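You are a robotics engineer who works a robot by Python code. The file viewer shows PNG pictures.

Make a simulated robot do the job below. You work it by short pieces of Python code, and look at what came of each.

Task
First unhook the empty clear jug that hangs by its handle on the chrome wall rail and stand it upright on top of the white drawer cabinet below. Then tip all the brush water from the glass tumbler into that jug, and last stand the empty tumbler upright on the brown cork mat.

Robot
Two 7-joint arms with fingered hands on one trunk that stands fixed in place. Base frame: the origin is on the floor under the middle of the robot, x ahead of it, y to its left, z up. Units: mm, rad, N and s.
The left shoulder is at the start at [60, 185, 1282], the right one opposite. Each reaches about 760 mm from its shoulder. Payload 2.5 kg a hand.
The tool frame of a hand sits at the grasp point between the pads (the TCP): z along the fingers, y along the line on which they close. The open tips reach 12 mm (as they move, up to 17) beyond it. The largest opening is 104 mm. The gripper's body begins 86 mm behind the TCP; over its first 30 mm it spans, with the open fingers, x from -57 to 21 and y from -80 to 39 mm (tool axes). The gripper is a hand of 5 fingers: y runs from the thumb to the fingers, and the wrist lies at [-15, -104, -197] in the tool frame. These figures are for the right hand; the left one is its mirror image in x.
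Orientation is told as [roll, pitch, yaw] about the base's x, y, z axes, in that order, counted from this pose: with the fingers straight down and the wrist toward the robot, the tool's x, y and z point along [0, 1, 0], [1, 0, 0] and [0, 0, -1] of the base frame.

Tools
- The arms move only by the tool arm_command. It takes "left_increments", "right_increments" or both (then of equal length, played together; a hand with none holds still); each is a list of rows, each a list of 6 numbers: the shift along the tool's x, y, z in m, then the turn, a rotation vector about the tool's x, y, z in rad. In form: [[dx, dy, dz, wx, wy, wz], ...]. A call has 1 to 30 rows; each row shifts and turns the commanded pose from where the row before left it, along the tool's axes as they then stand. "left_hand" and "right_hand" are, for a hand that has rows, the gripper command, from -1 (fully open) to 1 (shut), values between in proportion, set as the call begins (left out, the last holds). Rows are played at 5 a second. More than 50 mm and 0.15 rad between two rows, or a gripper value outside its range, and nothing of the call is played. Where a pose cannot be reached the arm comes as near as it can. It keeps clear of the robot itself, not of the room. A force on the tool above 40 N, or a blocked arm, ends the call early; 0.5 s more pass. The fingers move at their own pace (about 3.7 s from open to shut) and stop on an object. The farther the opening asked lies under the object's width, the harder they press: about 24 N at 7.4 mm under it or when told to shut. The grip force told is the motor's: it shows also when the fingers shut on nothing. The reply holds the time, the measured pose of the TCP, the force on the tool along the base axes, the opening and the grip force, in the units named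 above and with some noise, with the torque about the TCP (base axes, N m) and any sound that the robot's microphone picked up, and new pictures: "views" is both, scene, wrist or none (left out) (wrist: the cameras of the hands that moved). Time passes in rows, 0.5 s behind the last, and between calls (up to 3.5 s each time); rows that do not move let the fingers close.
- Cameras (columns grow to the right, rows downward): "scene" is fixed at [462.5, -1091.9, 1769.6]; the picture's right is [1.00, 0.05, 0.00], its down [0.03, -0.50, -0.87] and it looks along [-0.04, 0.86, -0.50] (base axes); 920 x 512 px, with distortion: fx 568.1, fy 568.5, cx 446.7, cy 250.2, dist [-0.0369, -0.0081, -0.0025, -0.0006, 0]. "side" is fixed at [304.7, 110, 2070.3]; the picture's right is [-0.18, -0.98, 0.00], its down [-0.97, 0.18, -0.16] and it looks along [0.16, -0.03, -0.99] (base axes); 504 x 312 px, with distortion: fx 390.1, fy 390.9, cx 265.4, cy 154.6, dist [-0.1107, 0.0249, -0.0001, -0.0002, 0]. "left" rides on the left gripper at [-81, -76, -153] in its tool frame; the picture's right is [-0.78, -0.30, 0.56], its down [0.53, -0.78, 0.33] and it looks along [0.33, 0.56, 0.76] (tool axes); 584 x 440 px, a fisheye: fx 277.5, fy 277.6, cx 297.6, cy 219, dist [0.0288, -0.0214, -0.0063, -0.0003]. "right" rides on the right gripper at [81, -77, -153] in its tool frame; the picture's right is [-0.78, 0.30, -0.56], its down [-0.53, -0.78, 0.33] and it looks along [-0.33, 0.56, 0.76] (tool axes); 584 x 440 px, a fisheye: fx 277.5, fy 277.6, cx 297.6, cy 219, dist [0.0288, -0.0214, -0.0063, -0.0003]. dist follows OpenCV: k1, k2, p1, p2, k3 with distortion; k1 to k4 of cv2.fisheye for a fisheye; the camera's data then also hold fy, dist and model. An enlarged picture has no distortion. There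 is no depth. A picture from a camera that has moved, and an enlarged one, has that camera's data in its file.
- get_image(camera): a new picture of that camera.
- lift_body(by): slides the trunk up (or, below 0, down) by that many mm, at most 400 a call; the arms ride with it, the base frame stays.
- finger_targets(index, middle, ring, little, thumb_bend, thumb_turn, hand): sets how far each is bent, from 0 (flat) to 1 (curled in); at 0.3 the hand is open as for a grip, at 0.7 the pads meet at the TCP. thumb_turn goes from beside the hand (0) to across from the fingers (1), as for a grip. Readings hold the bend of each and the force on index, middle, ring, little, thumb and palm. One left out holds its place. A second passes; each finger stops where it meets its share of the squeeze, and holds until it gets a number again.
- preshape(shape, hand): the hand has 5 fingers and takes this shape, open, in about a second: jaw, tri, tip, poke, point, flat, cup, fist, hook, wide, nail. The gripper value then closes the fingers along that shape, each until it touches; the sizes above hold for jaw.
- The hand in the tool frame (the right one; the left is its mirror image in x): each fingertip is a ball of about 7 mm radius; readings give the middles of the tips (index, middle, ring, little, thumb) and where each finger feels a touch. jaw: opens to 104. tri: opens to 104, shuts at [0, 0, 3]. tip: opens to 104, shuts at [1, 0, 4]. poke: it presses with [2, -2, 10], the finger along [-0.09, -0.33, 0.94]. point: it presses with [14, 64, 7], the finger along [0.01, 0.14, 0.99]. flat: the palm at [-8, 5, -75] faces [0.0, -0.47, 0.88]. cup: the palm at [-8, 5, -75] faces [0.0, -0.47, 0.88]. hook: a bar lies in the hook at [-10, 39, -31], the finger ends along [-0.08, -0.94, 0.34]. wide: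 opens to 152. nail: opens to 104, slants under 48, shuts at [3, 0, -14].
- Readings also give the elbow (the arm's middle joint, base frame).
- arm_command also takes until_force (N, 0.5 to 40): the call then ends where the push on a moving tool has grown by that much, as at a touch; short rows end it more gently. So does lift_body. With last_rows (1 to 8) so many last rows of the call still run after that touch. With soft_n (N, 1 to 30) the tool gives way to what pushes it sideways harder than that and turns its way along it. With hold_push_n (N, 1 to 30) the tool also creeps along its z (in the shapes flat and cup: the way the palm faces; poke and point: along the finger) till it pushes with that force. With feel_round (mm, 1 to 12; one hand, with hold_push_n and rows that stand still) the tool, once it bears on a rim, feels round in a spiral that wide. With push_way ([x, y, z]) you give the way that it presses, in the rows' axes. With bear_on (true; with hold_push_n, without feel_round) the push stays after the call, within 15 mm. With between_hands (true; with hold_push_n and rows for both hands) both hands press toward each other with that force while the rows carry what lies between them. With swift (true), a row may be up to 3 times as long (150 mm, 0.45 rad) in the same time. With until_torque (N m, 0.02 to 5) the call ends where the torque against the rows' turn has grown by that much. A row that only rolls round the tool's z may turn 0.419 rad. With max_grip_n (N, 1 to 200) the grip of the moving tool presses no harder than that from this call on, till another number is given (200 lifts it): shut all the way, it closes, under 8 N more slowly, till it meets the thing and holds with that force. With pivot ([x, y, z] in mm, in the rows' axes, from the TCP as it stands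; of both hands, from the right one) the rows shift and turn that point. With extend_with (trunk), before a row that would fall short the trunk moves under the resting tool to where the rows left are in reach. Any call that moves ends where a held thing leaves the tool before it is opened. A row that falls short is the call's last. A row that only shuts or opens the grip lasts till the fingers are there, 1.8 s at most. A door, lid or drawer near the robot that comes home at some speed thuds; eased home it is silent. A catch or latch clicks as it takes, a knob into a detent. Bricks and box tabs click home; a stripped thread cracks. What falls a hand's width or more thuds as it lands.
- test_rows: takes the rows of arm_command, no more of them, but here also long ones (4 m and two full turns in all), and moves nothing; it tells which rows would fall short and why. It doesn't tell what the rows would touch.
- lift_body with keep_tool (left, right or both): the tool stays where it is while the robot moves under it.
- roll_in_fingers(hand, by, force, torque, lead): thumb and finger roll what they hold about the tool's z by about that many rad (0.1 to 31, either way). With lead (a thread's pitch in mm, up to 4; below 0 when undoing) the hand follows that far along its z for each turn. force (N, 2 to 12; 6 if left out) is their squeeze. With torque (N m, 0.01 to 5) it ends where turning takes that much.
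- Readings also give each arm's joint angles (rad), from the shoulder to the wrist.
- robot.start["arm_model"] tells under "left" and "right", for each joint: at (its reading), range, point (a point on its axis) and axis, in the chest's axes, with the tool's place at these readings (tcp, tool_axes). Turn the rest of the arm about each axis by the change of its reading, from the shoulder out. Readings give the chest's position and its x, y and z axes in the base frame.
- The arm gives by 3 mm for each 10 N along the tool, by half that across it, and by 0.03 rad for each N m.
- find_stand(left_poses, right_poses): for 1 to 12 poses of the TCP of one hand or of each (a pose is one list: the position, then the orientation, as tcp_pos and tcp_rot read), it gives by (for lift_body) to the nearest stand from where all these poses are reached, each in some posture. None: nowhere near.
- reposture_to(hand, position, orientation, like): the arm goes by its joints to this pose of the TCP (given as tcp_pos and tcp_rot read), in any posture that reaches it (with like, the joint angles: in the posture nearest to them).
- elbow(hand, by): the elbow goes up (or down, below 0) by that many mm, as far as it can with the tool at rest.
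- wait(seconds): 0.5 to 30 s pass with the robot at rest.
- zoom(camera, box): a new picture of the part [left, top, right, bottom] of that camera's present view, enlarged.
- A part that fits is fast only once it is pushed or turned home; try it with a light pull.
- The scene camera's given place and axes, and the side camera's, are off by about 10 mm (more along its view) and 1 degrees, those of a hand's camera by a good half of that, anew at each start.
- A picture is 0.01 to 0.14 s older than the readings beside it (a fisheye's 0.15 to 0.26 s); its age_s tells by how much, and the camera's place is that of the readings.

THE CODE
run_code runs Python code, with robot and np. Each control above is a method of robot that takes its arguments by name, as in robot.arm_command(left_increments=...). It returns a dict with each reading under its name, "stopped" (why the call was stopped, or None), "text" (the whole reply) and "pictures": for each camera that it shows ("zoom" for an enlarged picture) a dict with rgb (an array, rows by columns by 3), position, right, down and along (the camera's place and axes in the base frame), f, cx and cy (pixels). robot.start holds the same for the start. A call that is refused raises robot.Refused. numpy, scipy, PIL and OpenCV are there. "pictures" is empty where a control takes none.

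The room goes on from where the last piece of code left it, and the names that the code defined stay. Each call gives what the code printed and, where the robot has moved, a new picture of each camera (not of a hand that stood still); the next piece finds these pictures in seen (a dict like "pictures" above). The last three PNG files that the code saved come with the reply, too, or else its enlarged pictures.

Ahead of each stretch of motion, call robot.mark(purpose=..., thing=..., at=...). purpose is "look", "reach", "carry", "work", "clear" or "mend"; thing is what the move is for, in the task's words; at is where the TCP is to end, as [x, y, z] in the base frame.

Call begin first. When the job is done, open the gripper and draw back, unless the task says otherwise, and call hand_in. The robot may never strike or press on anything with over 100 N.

Request:
begin()

```text
The code runs in /workdir/runs/start0.
time_s: 0.0
left_tcp_pos: [443.6, 245.6, 1462.9]
left_tcp_rot: [-0.002, 0.0, -0.001]
left_contact_force: [0.3, -0.6, 0.2]
left_moment: [-0.04, -0.02, 0.02]
left_width: 103.9
left_finger_force: 0.1
left_shape: jaw
left_bend: [0.3, 0.3, 0.3, 0.3, 0.3, 0.97]
left_finger forces: [0.0, 0.1, 0.0, 0.0, 0.0, 0.1]
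left_fingertips: [[-5.5, 57.4, 3.4], [10.7, 58.7, 4.4], [28.1, 60.0, -0.1], [42.5, 57.8, -19.4], [0.4, -59.1, 1.4]]
left_joint angles: [2.302, 0.656, -1.159, 1.08, 1.405, -2.011, 0.401]
left_elbow: [218.8, 335.4, 1440.4]
right_tcp_pos: [517.7, -118.4, 1468.7]
right_tcp_rot: [-0.001, 0.0, 0.001]
right_contact_force: [-0.3, -0.2, 0.2]
right_moment: [0.02, -0.02, -0.02]
right_width: 103.7
right_finger_force: 0.1
right_shape: jaw
right_bend: [0.3, 0.3, 0.3, 0.3, 0.3, 0.97]
right_finger forces: [0.0, 0.1, 0.0, 0.1, 0.0, 0.0]
right_fingertips: [[5.9, 57.9, 3.1], [-10.8, 58.9, 4.7], [-27.9, 59.0, -0.8], [-42.7, 56.2, -18.1], [0.6, -59.1, 2.1]]
right_joint angles: [2.346, 0.129, -1.351, 0.478, -1.723, 1.794, -2.796]
right_elbow: [248.7, -200.0, 1473.4]
trunk travel left (down, up): [-677.0, 263.0]
chest position: [0.1, -0.7, 1280.6]
chest axes: [[1.0, -0.0002, 0.0], [0.0002, 1.0, 0.0], [0.0, 0.0, 1.0]]
at 0 s; pictures: scene, right, left, side
```

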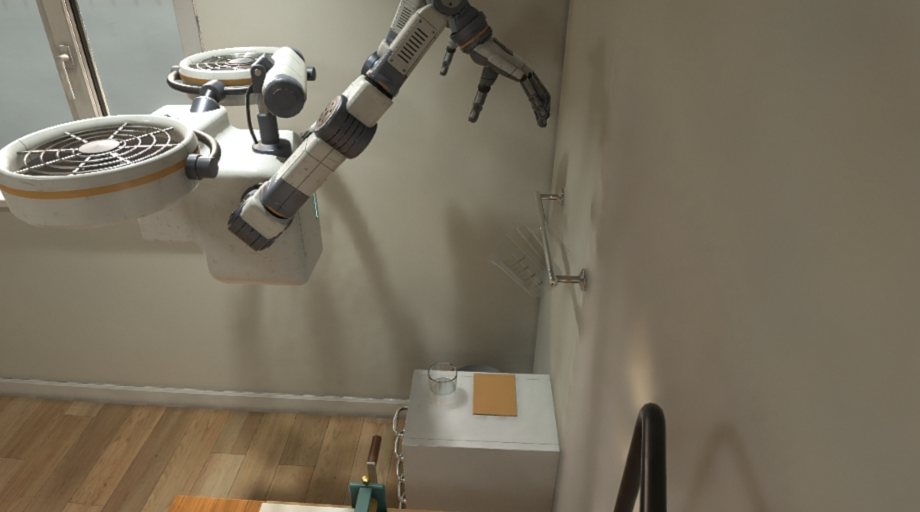

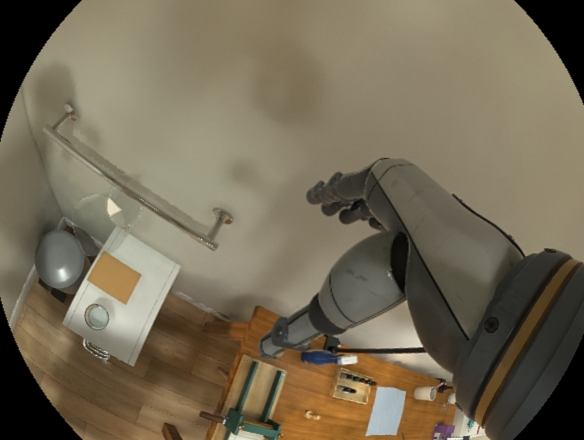

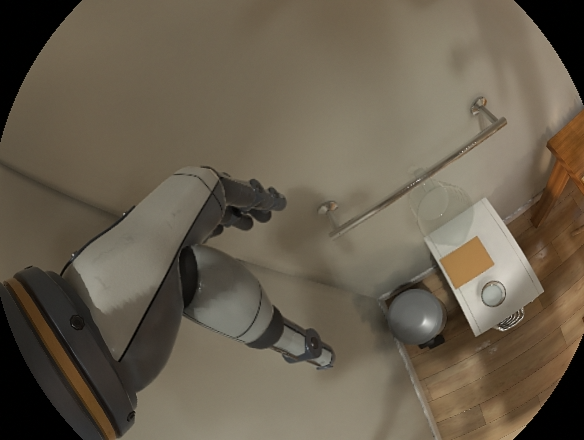

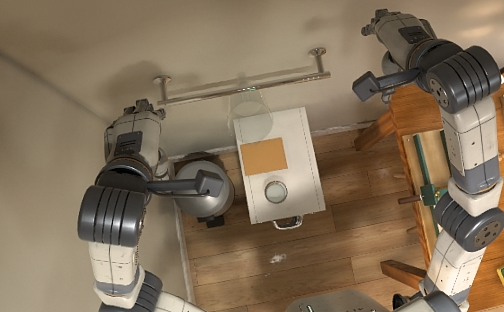

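```python
print(robot.start.keys())
print(robot.start["arm_model"])
for k,p in robot.start["pictures"].items():
    print(k,{a:b for a,b in p.items() if a!='rgb'})
from PIL import Image
import os
print(os.listdir('.'))
Z={}
def zoom(cam,box,name):
    r=robot.zoom(camera=cam,box=box)
    p=r['pictures']['zoom']
    Z[name]=p
    Image.fromarray(p['rgb']).save(name+'.png')
    print(name,p['rgb'].shape,{a:b for a,b in p.items() if a!='rgb'})
    return p
zoom('scene',[470,180,610,320],'s_jug')
zoom('scene',[390,340,570,470],'s_cab')
zoom('side',[200,60,300,160],'t_jug')
```

```text
dict_keys(['stopped', 'text', 'time_s', 'left_tcp_pos', 'left_tcp_rot', 'left_contact_force', 'left_moment', 'left_width', 'left_finger_force', 'left_shape', 'left_bend', 'left_finger forces', 'left_fingertips', 'left_joint angles', 'left_elbow', 'right_tcp_pos', 'right_tcp_rot', 'right_contact_force', 'right_moment', 'right_width', 'right_finger_force', 'right_shape', 'right_bend', 'right_finger forces', 'right_fingertips', 'right_joint angles', 'right_elbow', 'trunk travel left (down, up)', 'chest position', 'chest axes', 'pictures', 'arm_model'])
{'left': {'at': [2.30209, 0.65589, -1.1596, 1.07949, 1.40447, -2.0101, 0.40212], 'range': [[-1.15192, 2.96706], [-0.40143, 2.56563], [-2.56563, 2.56563], [0.03491, 2.51327], [-2.86234, 2.86234], [-2.00713, 2.00713], [-3.00197, 3.00197]], 'point': [[60.0, 126.2, 0.0], [60.0, 185.0, 0.0], [107.8, 234.4, 42.9], [222.2, 335.1, 156.3], [265.3, 323.4, 229.3], [337.8, 261.0, 378.0], [370.8, 261.0, 334.1]], 'axis': [[0.0, -1.0, 0.0], [-0.6678, 0.0, 0.7443], [-0.5898, -0.6099, -0.5293], [0.7936, -0.3168, -0.5194], [-0.4098, 0.3528, -0.8412], [-0.3122, -0.9207, -0.2341], [-0.6015, 0.0008, 0.7989]], 'slides': [False, False, False, False, False, False, False],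 'tcp': [442.1, 245.8, 180.8], 'tool_axes': [[-0.0006, 1.0, -0.0015], [1.0, 0.0006, -0.0004], [-0.0004, -0.0015, -1.0]]}, 'right': {'at': [2.3466, 0.1295, -1.35019, 0.47752, -1.72351, 1.79385, -2.79602], 'range': [[-1.15192, 2.96706], [-0.40143, 2.56563], [-2.56563, 2.56563], [0.03491, 2.51327], [-2.86234, 2.86234], [-2.00713, 2.00713], [-3.00197, 3.00197]], 'point': [[60.0, -126.2, 0.0], [60.0, -185.0, 0.0], [117.3, -195.5, 56.2], [249.8, -200.5, 192.4], [307.4, -191.5, 255.1], [413.4, -133.1, 384.0], [446.5, -133.1, 340.1]], 'axis': [[0.0, -1.0, 0.0], [0.7003, 0.0, -0.7139], [0.7079, -0.1292, 0.6944], [-0.7035, -0.2171, 0.6767], [0.5996, 0.33, 0.7291], [-0.2701, 0.941, -0.2037], [0.602, -0.0001, -0.7985]], 'slides': [False, False, False, False, False, False, False], 'tcp': [517.9, -118.1, 186.8], 'tool_axes': [[0.0003, 1.0, 0.0002], [1.0, -0.0003, 0.0002], [0.0002, 0.0002, -1.0]]}}
scene {'position': array([  462.5, -1091.9,  1769.6]), 'right': array([0.9987, 0.0506, 0.    ]), 'down': array([ 0.0254, -0.5005, -0.8654]), 'along': array([-0.0438,  0.8643, -0.5011]), 'f': 568.1, 'cx': 446.7, 'cy': 250.2, 'fy': 568.5, 'dist': array([-0.0369, -0.0081, -0.0025, -0.0006,  0.    ]), 'model': 'radial', 'age_s': 0.038}
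right {'position': array([ 441.6,  -36.3, 1620.7]), 'right': array([ 0.2946, -0.7769,  0.5564]), 'down': array([-0.7773, -0.5336, -0.3333]), 'along': array([ 0.5558, -0.3343, -0.7612]), 'f': 277.5, 'cx': 297.6, 'cy': 219.0, 'fy': 277.6, 'dist': array([ 0.0288, -0.0214, -0.0063, -0.0003]), 'model': 'fisheye', 'age_s': 0.188}
left {'position': array([ 366.8,  164.1, 1617. ]), 'right': array([-0.297 , -0.7764, -0.556 ]), 'down': array([-0.7774,  0.5346, -0.3313]), 'along': array([ 0.5544,  0.3339, -0.7623]), 'f': 277.5, 'cx': 297.6, 'cy': 219.0, 'fy': 277.6, 'dist': array([ 0.0288, -0.0214, -0.0063, -0.0003]), 'model': 'fisheye', 'age_s': 0.173}
side {'position': array([ 304.7,  110. , 2070.3]), 'right': array([-0.1798, -0.9837,  0.    ]), 'down': array([-0.9708,  0.1774, -0.1617]), 'along': array([ 0.1591, -0.0291, -0.9868]), 'f': 390.1, 'cx': 265.4, 'cy': 154.6, 'fy': 390.9, 'dist': array([-1.107e-01,  2.490e-02, -1.000e-04, -2.000e-04,  0.000e+00]), 'model': 'radial', 'age_s': 0.037}
['now.json', '.link', '.new', '.mark', '.shown', 'printed.txt', 'pics']
s_jug (511, 920, 3) {'position': array([  462.5, -1091.9,  1769.6]), 'right': array([0.9987, 0.0506, 0.    ]), 'down': array([ 0.0254, -0.5005, -0.8654]), 'along': array([-0.0438,  0.8643, -0.5011]), 'f': 2066.8, 'cx': 119.0, 'cy': 255.5, 'age_s': 0.038}
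s_cab (511, 920, 3) {'position': array([  462.5, -1091.9,  1769.6]), 'right': array([0.9987, 0.0506, 0.    ]), 'down': array([ 0.0254, -0.5005, -0.8654]), 'along': array([-0.0438,  0.8643, -0.5011]), 'f': 2196.8, 'cx': 329.2, 'cy': -348.1, 'age_s': 0.038}
t_jug (313, 504, 3) {'position': array([ 304.7,  110. , 2070.3]), 'right': array([-0.1798, -0.9837,  0.    ]), 'down': array([-0.9708,  0.1774, -0.1617]), 'along': array([ 0.1591, -0.0291, -0.9868]), 'f': 1210.9, 'cx': 300.2, 'cy': 295.8, 'age_s': 0.037}
at 0 s; pictures: s_jug.png, s_cab.png, t_jug.png
```

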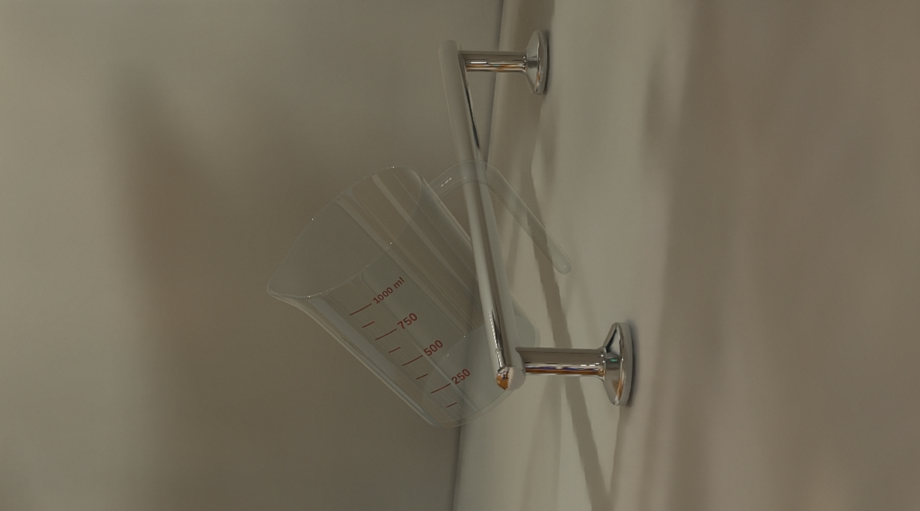

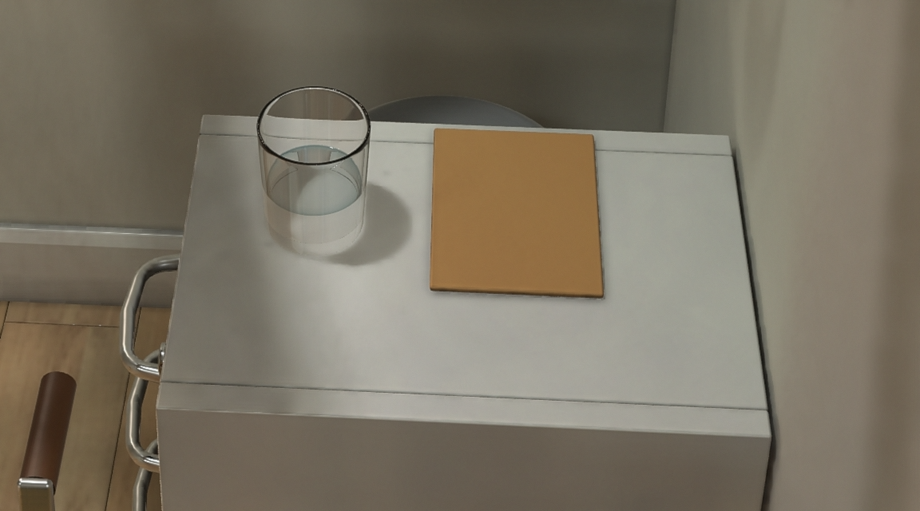

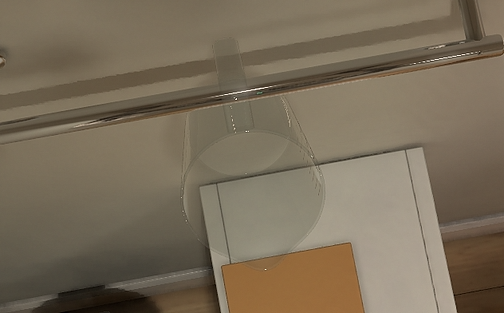

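```python
zoom('right',[30,120,170,260],'r_jug')
zoom('left',[380,140,500,260],'l_jug')
zoom('side',[215,95,345,235],'t_cab')
```

```text
r_jug (584, 584, 3) {'position': array([ 441.6,  -36.3, 1620.7]), 'right': array([ 0.2946, -0.7769,  0.5564]), 'down': array([-0.7773, -0.5336, -0.3333]), 'along': array([ 0.5558, -0.3343, -0.7612]), 'f': 547.8, 'cx': 854.6, 'cy': 389.0, 'age_s': 0.188}
l_jug (584, 584, 3) {'position': array([ 366.8,  164.1, 1617. ]), 'right': array([-0.297 , -0.7764, -0.556 ]), 'down': array([-0.7774,  0.5346, -0.3313]), 'along': array([ 0.5544,  0.3339, -0.7623]), 'f': 958.2, 'cx': -293.1, 'cy': 376.3, 'age_s': 0.173}
t_cab (313, 504, 3) {'position': array([ 304.7,  110. , 2070.3]), 'right': array([-0.1798, -0.9837,  0.    ]), 'down': array([-0.9708,  0.1774, -0.1617]), 'along': array([ 0.1591, -0.0291, -0.9868]), 'f': 865.3, 'cx': 219.0, 'cy': 132.8, 'age_s': 0.037}
at 0 s; pictures: r_jug.png, l_jug.png, t_cab.png
```

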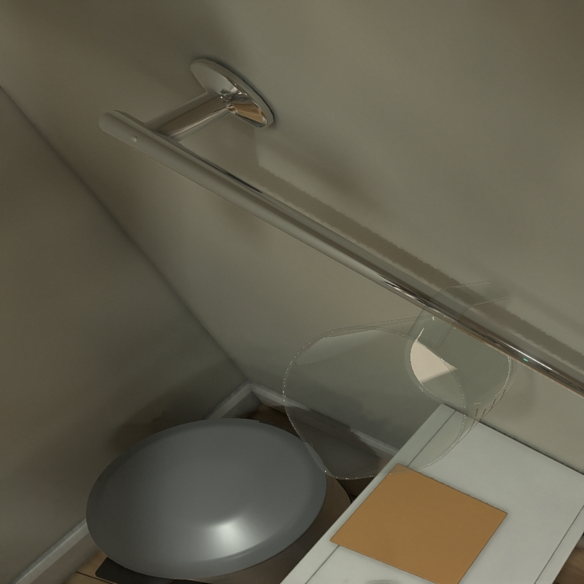

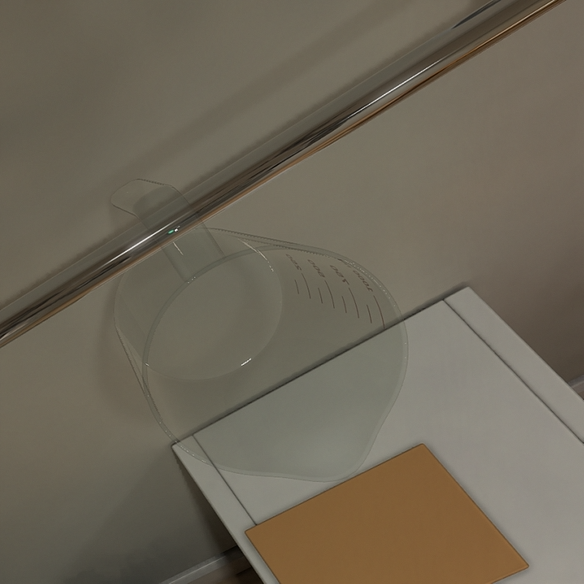

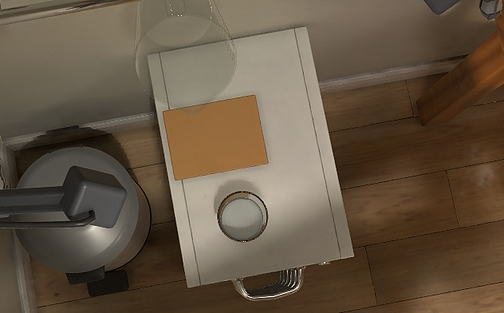

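```python
zoom('right',[40,210,200,380],'r_cab')
zoom('left',[410,190,560,345],'l_cab')
zoom('scene',[480,212,580,305],'s_jug2')
```

```text
r_cab (584, 584, 3) {'position': array([ 441.6,  -36.3, 1620.7]), 'right': array([ 0.2946, -0.7769,  0.5564]), 'down': array([-0.7773, -0.5336, -0.3333]), 'along': array([ 0.5558, -0.3343, -0.7612]), 'f': 443.2, 'cx': 746.0, 'cy': 68.9, 'age_s': 0.188}
l_cab (584, 584, 3) {'position': array([ 366.8,  164.1, 1617. ]), 'right': array([-0.297 , -0.7764, -0.556 ]), 'down': array([-0.7774,  0.5346, -0.3313]), 'along': array([ 0.5544,  0.3339, -0.7623]), 'f': 507.1, 'cx': -217.5, 'cy': 138.3, 'age_s': 0.173}
s_jug2 (511, 920, 3) {'position': array([  462.5, -1091.9,  1769.6]), 'right': array([0.9987, 0.0506, 0.    ]), 'down': array([ 0.0254, -0.5005, -0.8654]), 'along': array([-0.0438,  0.8643, -0.5011]), 'f': 3115.5, 'cx': 1.7, 'cy': 209.4, 'age_s': 0.038}
at 0 s; pictures: r_cab.png, l_cab.png, s_jug2.png
```

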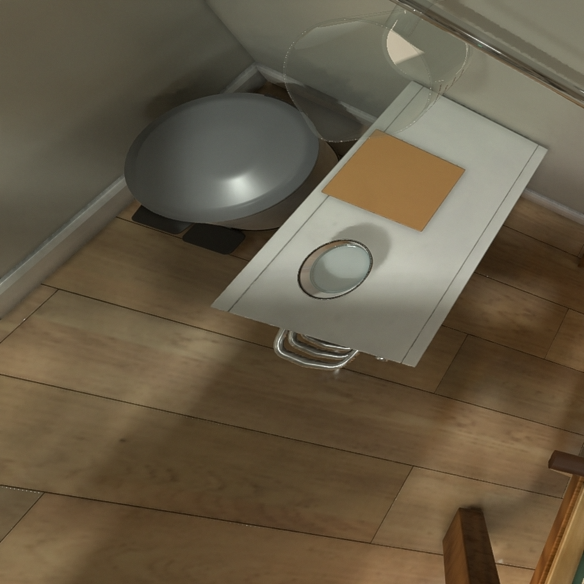

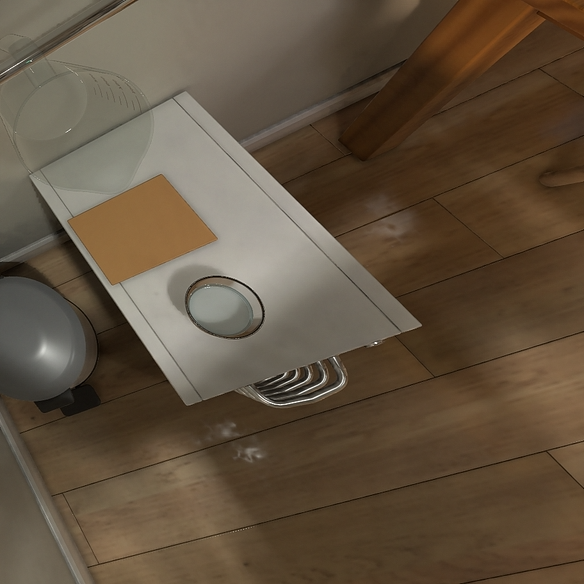

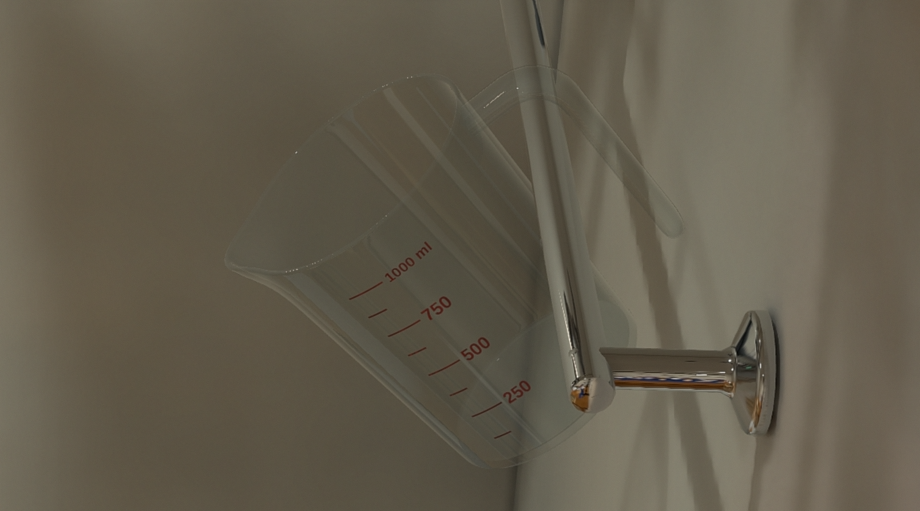

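```python
zoom('right',[30,90,250,270],'r_rail')
zoom('left',[310,85,520,250],'l_rail')
zoom('side',[145,30,345,130],'t_rail')
```

```text
r_rail (584, 584, 3) {'position': array([ 441.6,  -36.3, 1620.7]), 'right': array([ 0.2946, -0.7769,  0.5564]), 'down': array([-0.7773, -0.5336, -0.3333]), 'along': array([ 0.5558, -0.3343, -0.7612]), 'f': 389.9, 'cx': 651.6, 'cy': 394.5, 'age_s': 0.188}
l_rail (584, 584, 3) {'position': array([ 366.8,  164.1, 1617. ]), 'right': array([-0.297 , -0.7764, -0.556 ]), 'down': array([-0.7774,  0.5346, -0.3313]), 'along': array([ 0.5544,  0.3339, -0.7623]), 'f': 527.5, 'cx': -23.7, 'cy': 437.1, 'age_s': 0.173}
t_rail (313, 504, 3) {'position': array([ 304.7,  110. , 2070.3]), 'right': array([-0.1798, -0.9837,  0.    ]), 'down': array([-0.9708,  0.1774, -0.1617]), 'along': array([ 0.1591, -0.0291, -0.9868]), 'f': 964.1, 'cx': 304.0, 'cy': 343.6, 'age_s': 0.037}
at 0 s; pictures: r_rail.png, l_rail.png, t_rail.png
```

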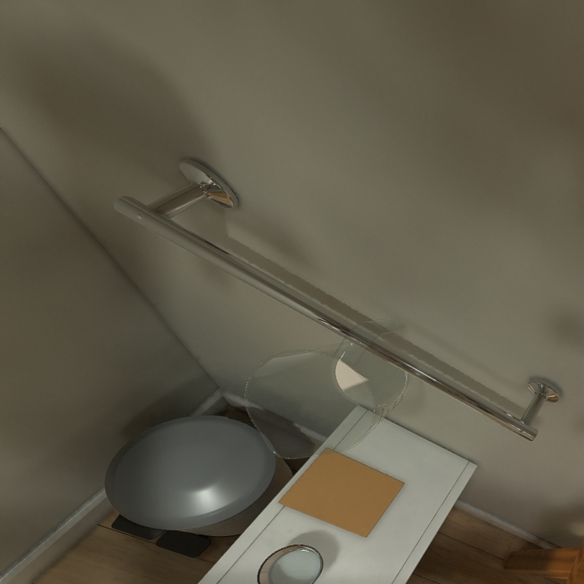

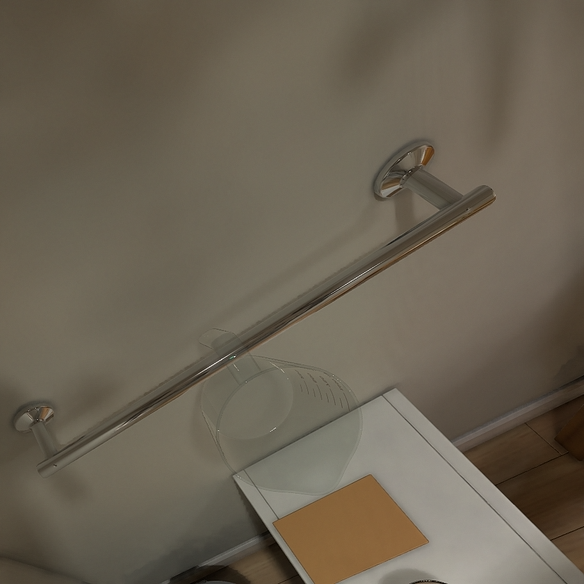

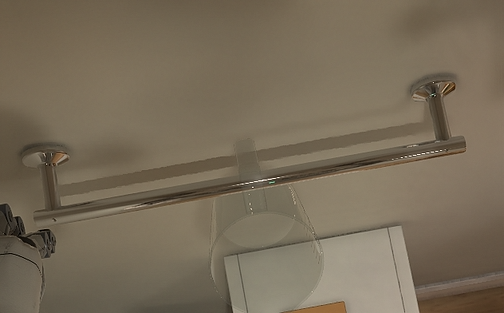

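```python
from scipy.optimize import least_squares
from scipy.spatial.transform import Rotation as Rot
import cv2
obs={
'cBL':[('s_cab',728,136),('t_cab',148,54),('r_cab',413,81),('l_cab',29,175),('l_jug',172,445),('r_jug',443,404)],
'cBR':[('s_cab',771,436),('t_cab',306.5,27),('r_cab',547,149),('l_cab',186,91),('l_jug',468,286)],
'cFL':[('s_cab',202,115),('t_cab',187.5,287.5),('r_cab',212,306),('l_cab',186,405)],
'cFR':[('s_cab',157,408),('t_cab',354,256),('r_cab',414,367),('l_cab',422,325)],
'mBL':[('s_cab',593,135),('t_cab',163,111),('r_cab',377,129),('l_cab',67,220)],
'mBR':[('s_cab',603,294),('t_cab',256,95),('r_cab',465,169),('l_cab',161,174)],
'mFL':[('s_cab',435,129),('t_cab',175,180),('r_cab',321,191),('l_cab',112,285)],
'mFR':[('s_cab',430,288),('t_cab',268,163),('r_cab',421,231),('l_cab',217,239)],
'rL':[('s_jug',448,45),('r_rail',118,204),('l_rail',40,470),('t_rail',35,218)],
'rR':[('s_jug',508,378),('r_rail',535,435),('l_rail',490,193),('t_rail',466,145)],
'fL':[('s_jug',541,62),('r_rail',210,183),('l_rail',33,415),('t_rail',46,153)],
'fR':[('s_jug',624,363),('r_rail',544,388),('l_rail',404,168),('t_rail',433,85)],
}
camof={'s':0,'t':1,'r':2,'l':3}
CC=np.zeros((4,6))
def camRP(p,c=None):
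    R=np.array([p['right'],p['down'],p['along']]).T
    P=np.array(p['position'],float)
    if c is not None:
        R=Rot.from_rotvec(c[3:]).as_matrix()@R; P=P+c[:3]
    return R,P
def proj(p,X,c=None):
    R,P=camRP(p,c)
    q=(np.atleast_2d(X)-P)@R
    x=q[:,0]/q[:,2]; y=q[:,1]/q[:,2]
    m=p.get('model')
    if m=='radial':
        k1,k2,p1,p2,k3=p['dist']; r2=x*x+y*y; s=1+k1*r2+k2*r2**2+k3*r2**3
        x,y=x*s+2*p1*x*y+p2*(r2+2*x*x), y*s+p1*(r2+2*y*y)+2*p2*x*y
    elif m=='fisheye':
        k=p['dist']; r=np.hypot(q[:,0],q[:,1]); th=np.arctan2(r,q[:,2]); td=th*(1+k[0]*th**2+k[1]*th**4+k[2]*th**6+k[3]*th**8)
        x=q[:,0]/r*td; y=q[:,1]/r*td
    return np.c_[p['f']*x+p['cx'],p.get('fy',p['f'])*y+p['cy']]
def ray(p,u,v,c=None):
    R,P=camRP(p,c)
    d=R@np.array([(u-p['cx'])/p['f'],(v-p['cy'])/p['f'],1]); return P,d/np.linalg.norm(d)
def tri(ol,cc=None):
    A=np.zeros((3,3));b=np.zeros(3)
    for n,u,v in ol:
        P,d=ray(Z[n],u,v,None if cc is None else cc[camof[n[0]]]); M=np.eye(3)-np.outer(d,d); A+=M;b+=M@P
    return np.linalg.solve(A,b)
names=list(obs)
X0=np.array([tri(obs[n]) for n in names])
print(np.c_[X0].round(1))
def res(x):
    cc=x[:24].reshape(4,6); X=x[24:].reshape(-1,3); r=[]
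    for i,n in enumerate(names):
        for im,u,v in obs[n]:
            r+=list((proj(Z[im],X[i],cc[camof[im[0]]])[0]-[u,v])/(1.0 if n[0] in 'cm' else 2.0))
    for k in range(4):
        s=1 if k<2 else 0.55
        r+=list(cc[k,:3]/(7*s))+list(cc[k,3:]/(0.011*s))
    r+=list((X[:4,2]-X[:4,2].mean())/0.5)+list((X[4:8,2]-X[4:8,2].mean())/0.5)+list((X[8:12,2]-X[8:12,2].mean())/1)
    return np.array(r)
s=least_squares(res,np.r_[np.zeros(24),X0.ravel()],x_scale='jac')
CC=s.x[:24].reshape(4,6); XP=dict(zip(names,s.x[24:].reshape(-1,3)))
print(s.cost); print(CC.round(4))
cov=np.linalg.inv(s.jac.T@s.jac); sd=np.sqrt(np.diag(cov))[24:].reshape(-1,3)
for n,e in zip(names,sd): print(n,XP[n].round(1),e.round(1))
```

```text
[[ 697.7  159.9  633.9]
 [ 695.8 -114.3  632.5]
 [ 301.9  162.1  632.5]
 [ 301.4 -114.1  632.3]
 [ 595.2  151.5  637.7]
 [ 594.5   -5.3  637.9]
 [ 477.4  152.3  637.2]
 [ 476.9   -4.7  636.2]
 [ 632.7  321.3 1134.9]
 [ 631.6 -117.2 1132.6]
 [ 700.   302.7 1132.2]
 [ 698.7  -97.7 1132.5]]
10.7165988865194
[[ 3.7568e+00 -1.3747e+00  5.9917e+00 -7.5000e-03 -1.0000e-03  3.0000e-03]
 [ 5.5720e-01 -1.7435e+00 -7.3574e+00  1.9000e-03 -5.0000e-03 -1.1000e-03]
 [-2.1203e+00 -8.7590e-01  2.3966e+00  3.1000e-03  3.7000e-03 -5.2000e-03]
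 [ 8.1520e-01  1.8191e+00 -1.9835e+00  1.5000e-03  1.0000e-04  2.3000e-03]]
cBL [701.2 163.5 619.9] [4.7 5.  8. ]
cBR [ 700.1 -114.2  619.8] [4.5 4.2 8. ]
cFL [302.3 164.8 619.8] [4.1 4.9 8. ]
cFR [ 301.4 -113.6  619.9] [4.  4.1 7.9]
mBL [598.5 154.5 624. ] [4.3 4.9 8. ]
mBR [597.6  -3.6 624.1] [4.2 4.3 7.9]
mFL [479.5 155.1 623.9] [4.1 4.8 8. ]
mFR [478.6  -3.6 623.9] [4.  4.3 7.9]
rL [ 635.8  325.3 1127.4] [3.9 4.6 4.6]
rR [ 633.5 -117.  1126.9] [3.5 3.3 4.5]
fL [ 702.8  305.1 1126.7] [4.1 4.5 4.6]
fR [ 701.   -98.  1126.9] [3.7 3.4 4.5]
at 0 s; pictures: none, as the robot has not moved
```

```python
def enh(p,box,sc,name,grid=True,cl=4.0):
    l,t,r,b=box
    im=p['rgb'][t:b,l:r]
    lab=cv2.cvtColor(im,cv2.COLOR_RGB2LAB)
    lab[:,:,0]=cv2.createCLAHE(cl,(3,3)).apply(lab[:,:,0])
    im=cv2.cvtColor(lab,cv2.COLOR_LAB2RGB)
    im=cv2.resize(im,None,fx=sc,fy=sc,interpolation=cv2.INTER_CUBIC)
    if name: Image.fromarray(im).save(name+'.png')
    return im
enh(Z['s_jug2'],(200,30,720,490),2,'a')
enh(Z['l_jug'],(90,160,430,500),3,'b')
enh(Z['r_jug'],(260,260,540,500),3,'c');
```

```text
at 0 s; pictures: a.png, b.png, c.png
```

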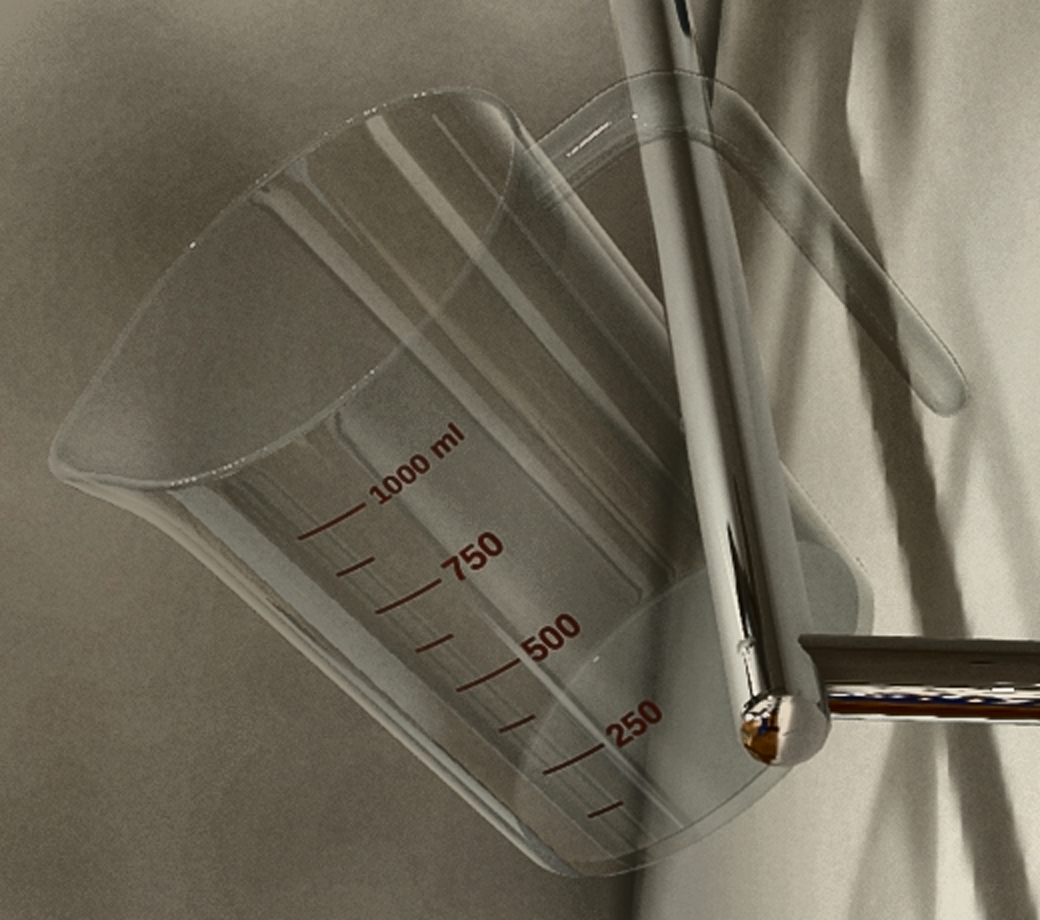

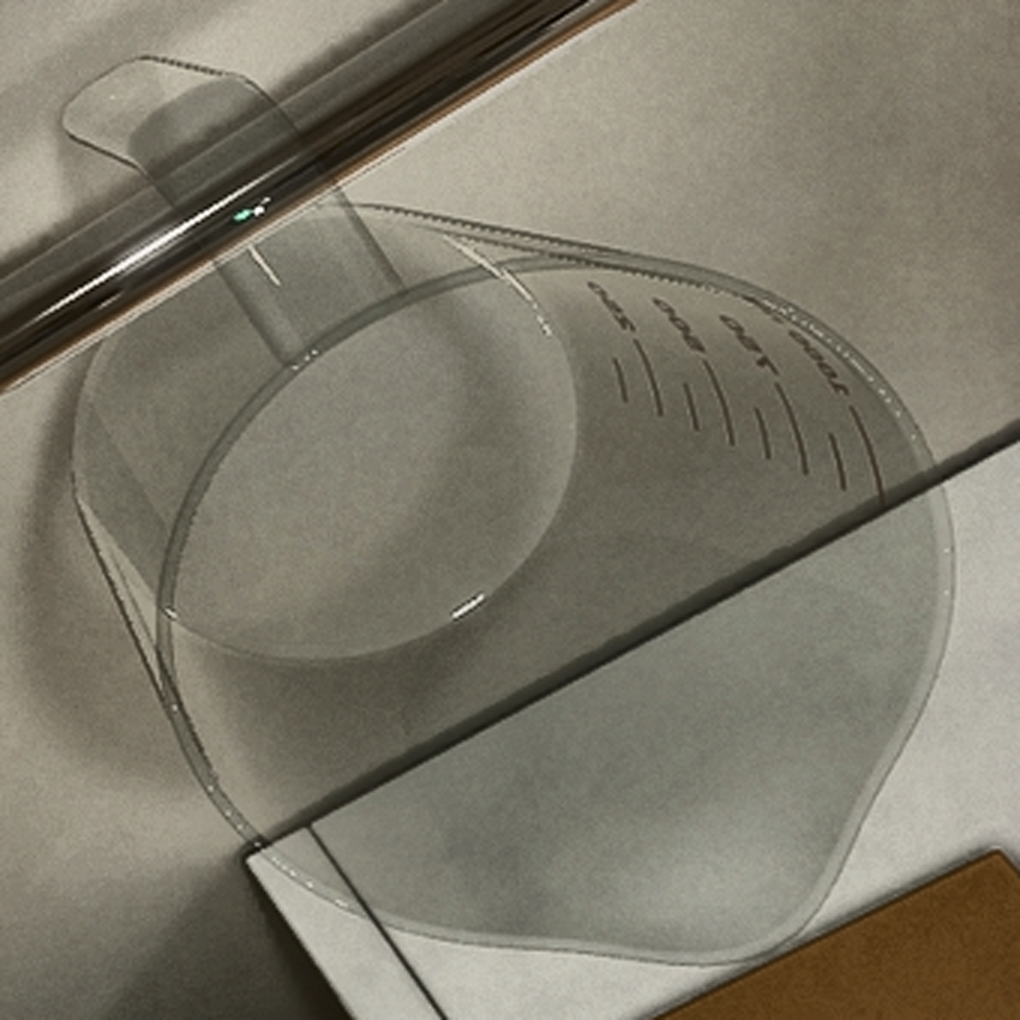

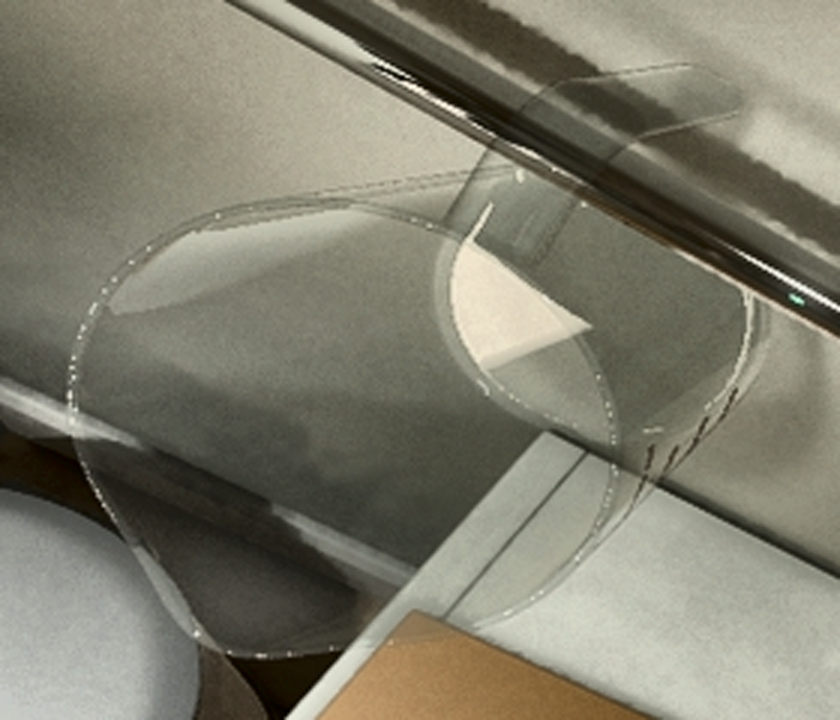

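```python
def cv(pts,off,sc): return (np.array(pts,float)+0.5)/sc-0.5+off
rim={'s_jug2':cv([(192,244),(262,184),(330,134),(400,100),(450,88),(495,95),(518,130),(515,170),(497,230),(450,300),(375,372),(300,434),(240,465)],(200,30),2),
'l_jug':cv([(158,620),(180,510),(240,405),(310,342),(400,290),(500,260),(600,252),(770,293),(850,345),(910,415),(950,510),(952,600),(190,770),(250,855),(330,910)],(90,160),3),
'r_jug':cv([(68,400),(88,315),(130,258),(215,212),(320,198),(430,222),(520,275),(590,355),(620,440),(605,525),(545,597),(83,470)],(260,260),3),
't_jug':np.array([(181,205),(187,175),(205,148),(245,130),(285,137),(315,163),(325,195),(318,225),(190,230)],float)}
bot={'s_jug2':cv([(560,872),(600,877),(660,862),(730,822),(780,785),(865,650),(873,610)],(200,30),2)}
boti={'l_jug':cv([(77,460),(100,350),(165,610),(300,660),(470,605),(560,500),(578,420),(545,320),(450,235)],(90,160),3),
'r_jug':cv([(490,205),(450,290),(483,372),(750,310),(715,385)],(260,260),3),
's_jug2':cv([(595,660),(680,580),(530,760),(810,540),(857,600)],(200,30),2)}
def circ_res(d,C,a,r):
    out=[]
    for n,pts in d.items():
        for u,v in pts:
            P,dd=ray(Z[n],u,v,CC[camof[n[0]]])
            t=((C-P)@a)/(dd@a); X=P+t*dd
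            out.append(np.linalg.norm(X-C)-r)
    return out
def axis(t,s): return np.array([-np.sin(t)*np.cos(s),np.sin(s),np.cos(t)*np.cos(s)])
def f(x):
    C=x[:3];a=axis(x[3],x[4])
    return np.array(circ_res(rim,C,a,x[5])+circ_res(bot,C-a*x[6],a,x[7])+circ_res(boti,C-a*x[8],a,x[9]))
s=least_squares(f,[560,110,1090,0.75,0,60,150,48,145,45])
print(s.x.round(3),np.std(s.fun)); JX=s.x.copy()
JC=JX[:3]; JA=axis(JX[3],JX[4])
print('bottom',JC-JA*JX[6])
sp=tri([('s_jug2',*cv((52,460),(200,30),2)),('l_jug',*cv((775,952),(90,160),3)),('r_jug',*cv((212,648),(260,260),3)),('t_jug',266,270)],CC)
ht=tri([('s_jug2',*cv((958,402),(200,30),2)),('l_jug',*cv((98,85),(90,160),3)),('r_jug',*cv((722,85),(260,260),3)),('t_jug',224,40)],CC)
print('spout',sp,'handle tip',ht)
def onplane(n,u,v,C,a):
    P,dd=ray(Z[n],u,v,CC[camof[n[0]]]); return P+((C-P)@a)/(dd@a)*dd
JU=np.cross([0,1,0],JA); JU/=np.linalg.norm(JU)
print(JU)
for pt in [(535,143),(600,92),(660,72),(730,85),(780,135),(880,270),(965,375),(575,190),(640,142),(690,140),(740,178),(830,290),(930,408)]:
    X=onplane('s_jug2',*cv(pt,(200,30),2),JC,np.array([0,1,0]))
    print(pt,X.round(1),round((X-JC)@JU,1),round((X-JC)@JA,1))
zoom('scene',[415,355,470,405],'s_tum')
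zoom('side',[252,170,300,212],'t_tum')
zoom('left',[470,270,518,318],'l_tum');
```

```text
[5.560220e+02 1.042360e+02 1.092104e+03 7.300000e-01 4.000000e-03
 5.987700e+01 1.444400e+02 4.877300e+01 1.412260e+02 4.698600e+01] 1.4670941032809768
bottom [652.3643526  103.63590771 984.49097325]
spout [ 502.23078422  104.19782947 1045.60726798] handle tip [ 703.60131623  104.08597902 1068.10288033]
[ 0.745048   -0.          0.66701085]
(535, 143) [ 604.6  104.2 1130.1] 61.5 -4.1
(600, 92) [ 617.6  104.2 1143. ] 79.8 -3.2
(660, 72) [ 630.   104.2 1148.2] 92.6 -7.5
(730, 85) [ 645.2  104.2 1145.5] 102.1 -19.7
(780, 135) [ 657.1  104.2 1133.6] 103.0 -36.5
(880, 270) [ 681.9  104.2 1100.8] 99.6 -77.5
(965, 375) [ 703.2  104.2 1074.8] 98.1 -111.1
(575, 190) [ 614.2  104.2 1118.7] 61.1 -18.9
(640, 142) [ 627.2  104.2 1131. ] 79.0 -18.5
(690, 140) [ 637.9  104.2 1131.8] 87.5 -25.0
(740, 178) [ 649.5  104.2 1122.8] 90.1 -39.5
(830, 290) [ 671.6  104.2 1095.4] 88.3 -74.6
(930, 408) [ 696.5  104.2 1066.1] 87.3 -113.1
s_tum (511, 920, 3) {'position': array([  462.5, -1091.9,  1769.6]), 'right': array([0.9987, 0.0506, 0.    ]), 'down': array([ 0.0254, -0.5005, -0.8654]), 'along': array([-0.0438,  0.8643, -0.5011]), 'f': 5750.1, 'cx': 502.4, 'cy': -1062.7, 'age_s': 0.038}
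t_tum (313, 504, 3) {'position': array([ 304.7,  110. , 2070.3]), 'right': array([-0.1798, -0.9837,  0.    ]), 'down': array([-0.9708,  0.1774, -0.1617]), 'along': array([ 0.1591, -0.0291, -0.9868]), 'f': 2895.2, 'cx': 172.7, 'cy': -114.3, 'age_s': 0.037}
l_tum (584, 584, 3) {'position': array([ 366.8,  164.1, 1617. ]), 'right': array([-0.297 , -0.7764, -0.556 ]), 'down': array([-0.7774,  0.5346, -0.3313]), 'along': array([ 0.5544,  0.3339, -0.7623]), 'f': 1662.4, 'cx': -1194.0, 'cy': -284.0, 'age_s': 0.173}
at 0 s; pictures: s_tum.png, t_tum.png, l_tum.png
```

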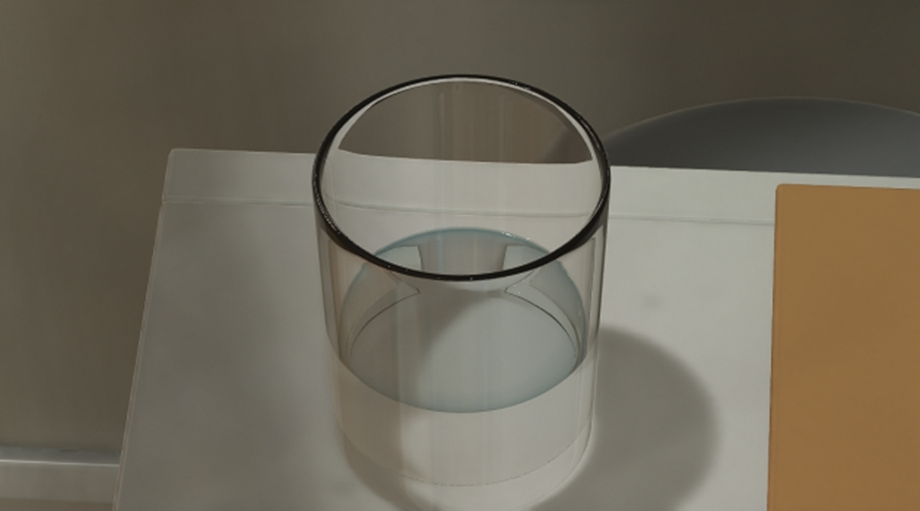

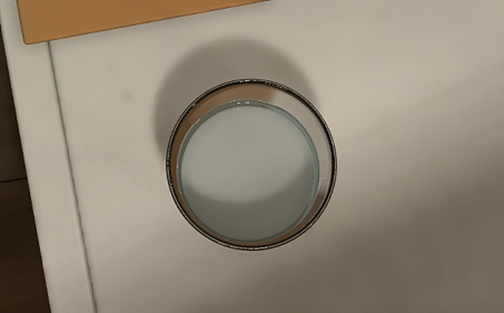

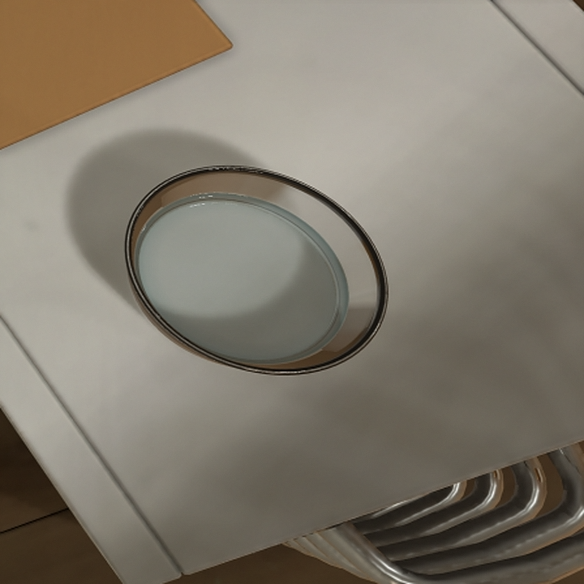

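```python
trim={'s_tum':[(312,178),(460,73),(611,178),(462,281),(355,106),(566,104),(356,252),(568,252)],
't_tum':[(166,164),(251,78),(338,164),(251,250)],
'l_tum':[(124,243),(222,165),(389,293),(285,375)],
'r_cab':[(298,275),(345,239.5),(373,262),(325,299)]}
zz=np.array([0,0,1.])
s=least_squares(lambda x:circ_res(trim,x[:3],zz,x[3]),[390,60,710,40]); print(s.x,np.std(s.fun)); TX=s.x.copy()
wat={'s_tum':[(462,228),(462,412),(341,315),(585,315)],'t_tum':[(177,170),(248,100),(320,172)],'l_tum':[(210,193),(349,298)]}
s=least_squares(lambda x:circ_res(wat,np.r_[TX[:2],x[0]],zz,x[1]),[670,36]); print(s.x,np.std(s.fun))
def circle(C,a,r,n=60):
    a=np.array(a,float); u=np.cross(a,[0.3,1,0.1]);u/=np.linalg.norm(u); v=np.cross(a,u)
    t=np.linspace(0,2*np.pi,n); return C+r*(np.outer(np.cos(t),u)+np.outer(np.sin(t),v))
def draw(p,curves,name,c=None,sc=1,col=(255,0,0)):
    im=p['rgb'].copy()
    if sc!=1: im=cv2.resize(im,None,fx=sc,fy=sc,interpolation=cv2.INTER_CUBIC)
    for cu in curves:
        q=(proj(p,cu,c)+0.5)*sc-0.5
        for u,v in q:
            if abs(u)<5000 and abs(v)<5000: cv2.circle(im,(int(round(u)),int(round(v))),1,col,-1)
    Image.fromarray(im).save(name+'.png')
p=zoom('scene',[410,357,475,415],'s_tum2')
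draw(p,[circle(TX[:3],zz,TX[3],30),circle(np.r_[TX[:2],620],zz,37,30)],'a',CC[0])
draw(Z['s_jug2'],[circle(JC,JA,JX[5]),circle(JC-JA*JX[6],JA,JX[7]),circle(np.array([634.6,104,1127.1]),[0,1,0],8,20)],'b',CC[0])
```

```text
[394.01579834  57.83341722 712.90319491  39.878693  ] 0.5409441602801488
[661.47203967  34.18935871] 0.7835315507860106
s_tum2 (511, 920, 3) {'position': array([  462.5, -1091.9,  1769.6]), 'right': array([0.9987, 0.0506, 0.    ]), 'down': array([ 0.0254, -0.5005, -0.8654]), 'along': array([-0.0438,  0.8643, -0.5011]), 'f': 4959.1, 'cx': 496.2, 'cy': -934.6, 'age_s': 0.038}
at 0 s; pictures: s_tum2.png, a.png, b.png
```

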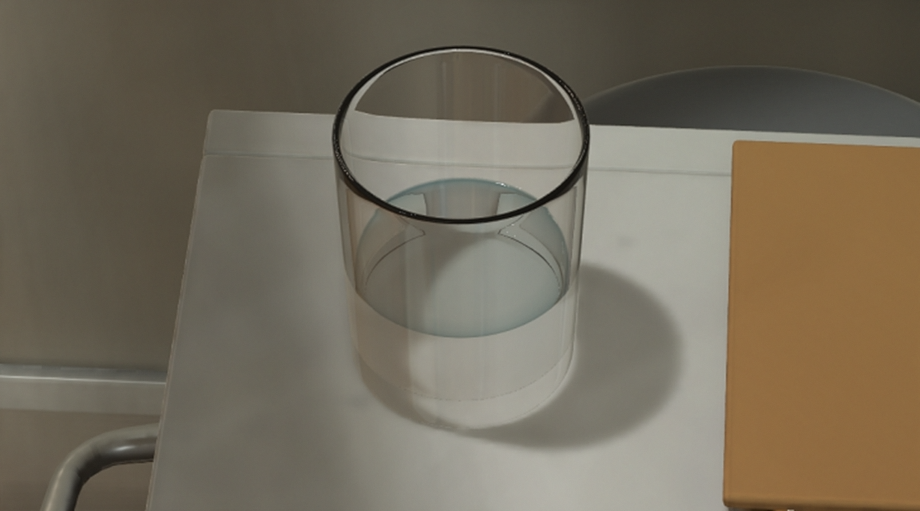

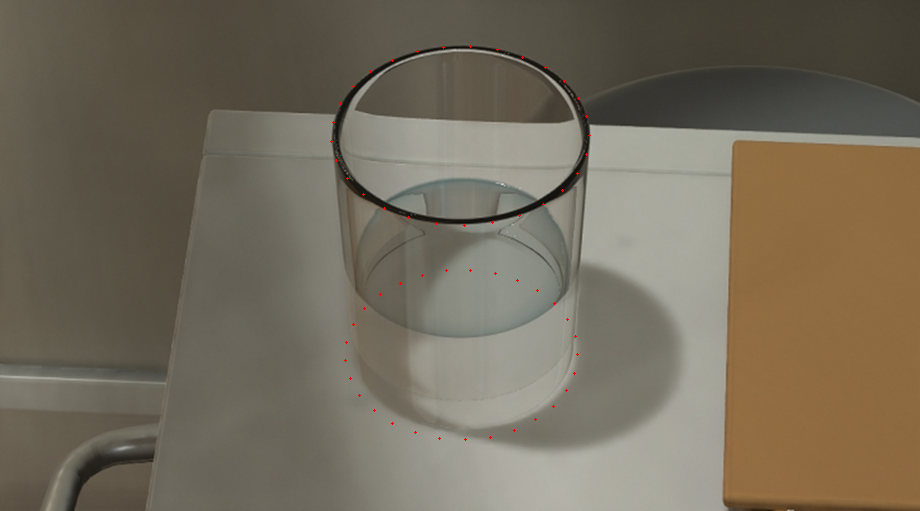

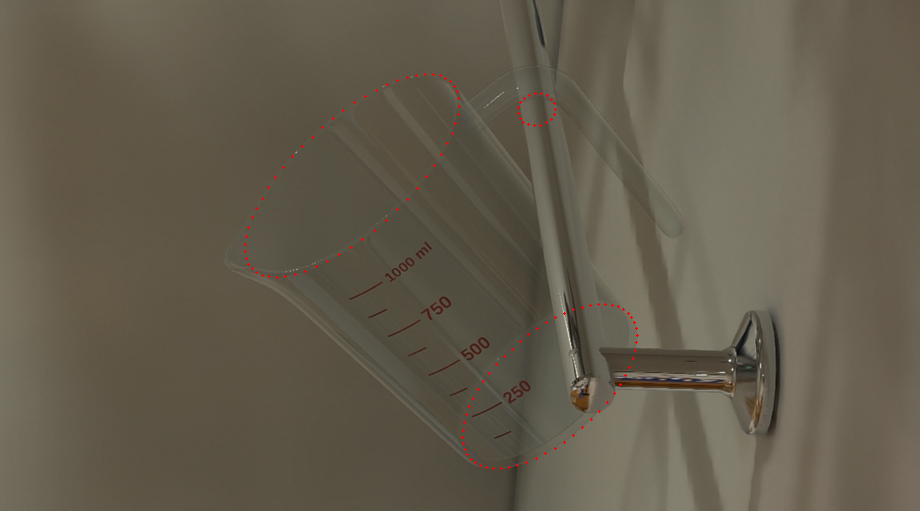

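```python
def Rrpy(rpy): return Rot.from_euler('xyz',rpy).as_matrix()@np.array([[0,1,0],[1,0,0],[0,0,-1.]]).T
st=robot.start
p=zoom('scene',[420,0,580,135],'s_hand')
Rr=Rrpy(st['right_tcp_rot']); Pr=np.array(st['right_tcp_pos'])
tips=Pr+np.array(st['right_fingertips'])@Rr.T
draw(p,[tips,circle(Pr+Rr@[0,0,-6],Rr[:,0],56,80),circle(Pr+Rr@[-43,0,-6],Rr[:,0],53,40),Pr[None]],'a',CC[0])
p=zoom('scene',[0,30,400,300],'s_body')
p=zoom('side',[0,0,504,312],'t_all')
```

```text
s_hand (511, 920, 3) {'position': array([  462.5, -1091.9,  1769.6]), 'right': array([0.9987, 0.0506, 0.    ]), 'down': array([ 0.0254, -0.5005, -0.8654]), 'along': array([-0.0438,  0.8643, -0.5011]), 'f': 2127.1, 'cx': 258.3, 'cy': 942.0, 'age_s': 0.038}
s_body (511, 920, 3) {'position': array([  462.5, -1091.9,  1769.6]), 'right': array([0.9987, 0.0506, 0.    ]), 'down': array([ 0.0254, -0.5005, -0.8654]), 'along': array([-0.0438,  0.8643, -0.5011]), 'f': 1043.1, 'cx': 915.9, 'cy': 415.3, 'age_s': 0.038}
t_all (313, 504, 3) {'position': array([ 304.7,  110. , 2070.3]), 'right': array([-0.1798, -0.9837,  0.    ]), 'down': array([-0.9708,  0.1774, -0.1617]), 'along': array([ 0.1591, -0.0291, -0.9868]), 'f': 365.8, 'cx': 266.3, 'cy': 154.7, 'age_s': 0.037}
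at 0 s; pictures: a.png, s_body.png, t_all.png
```

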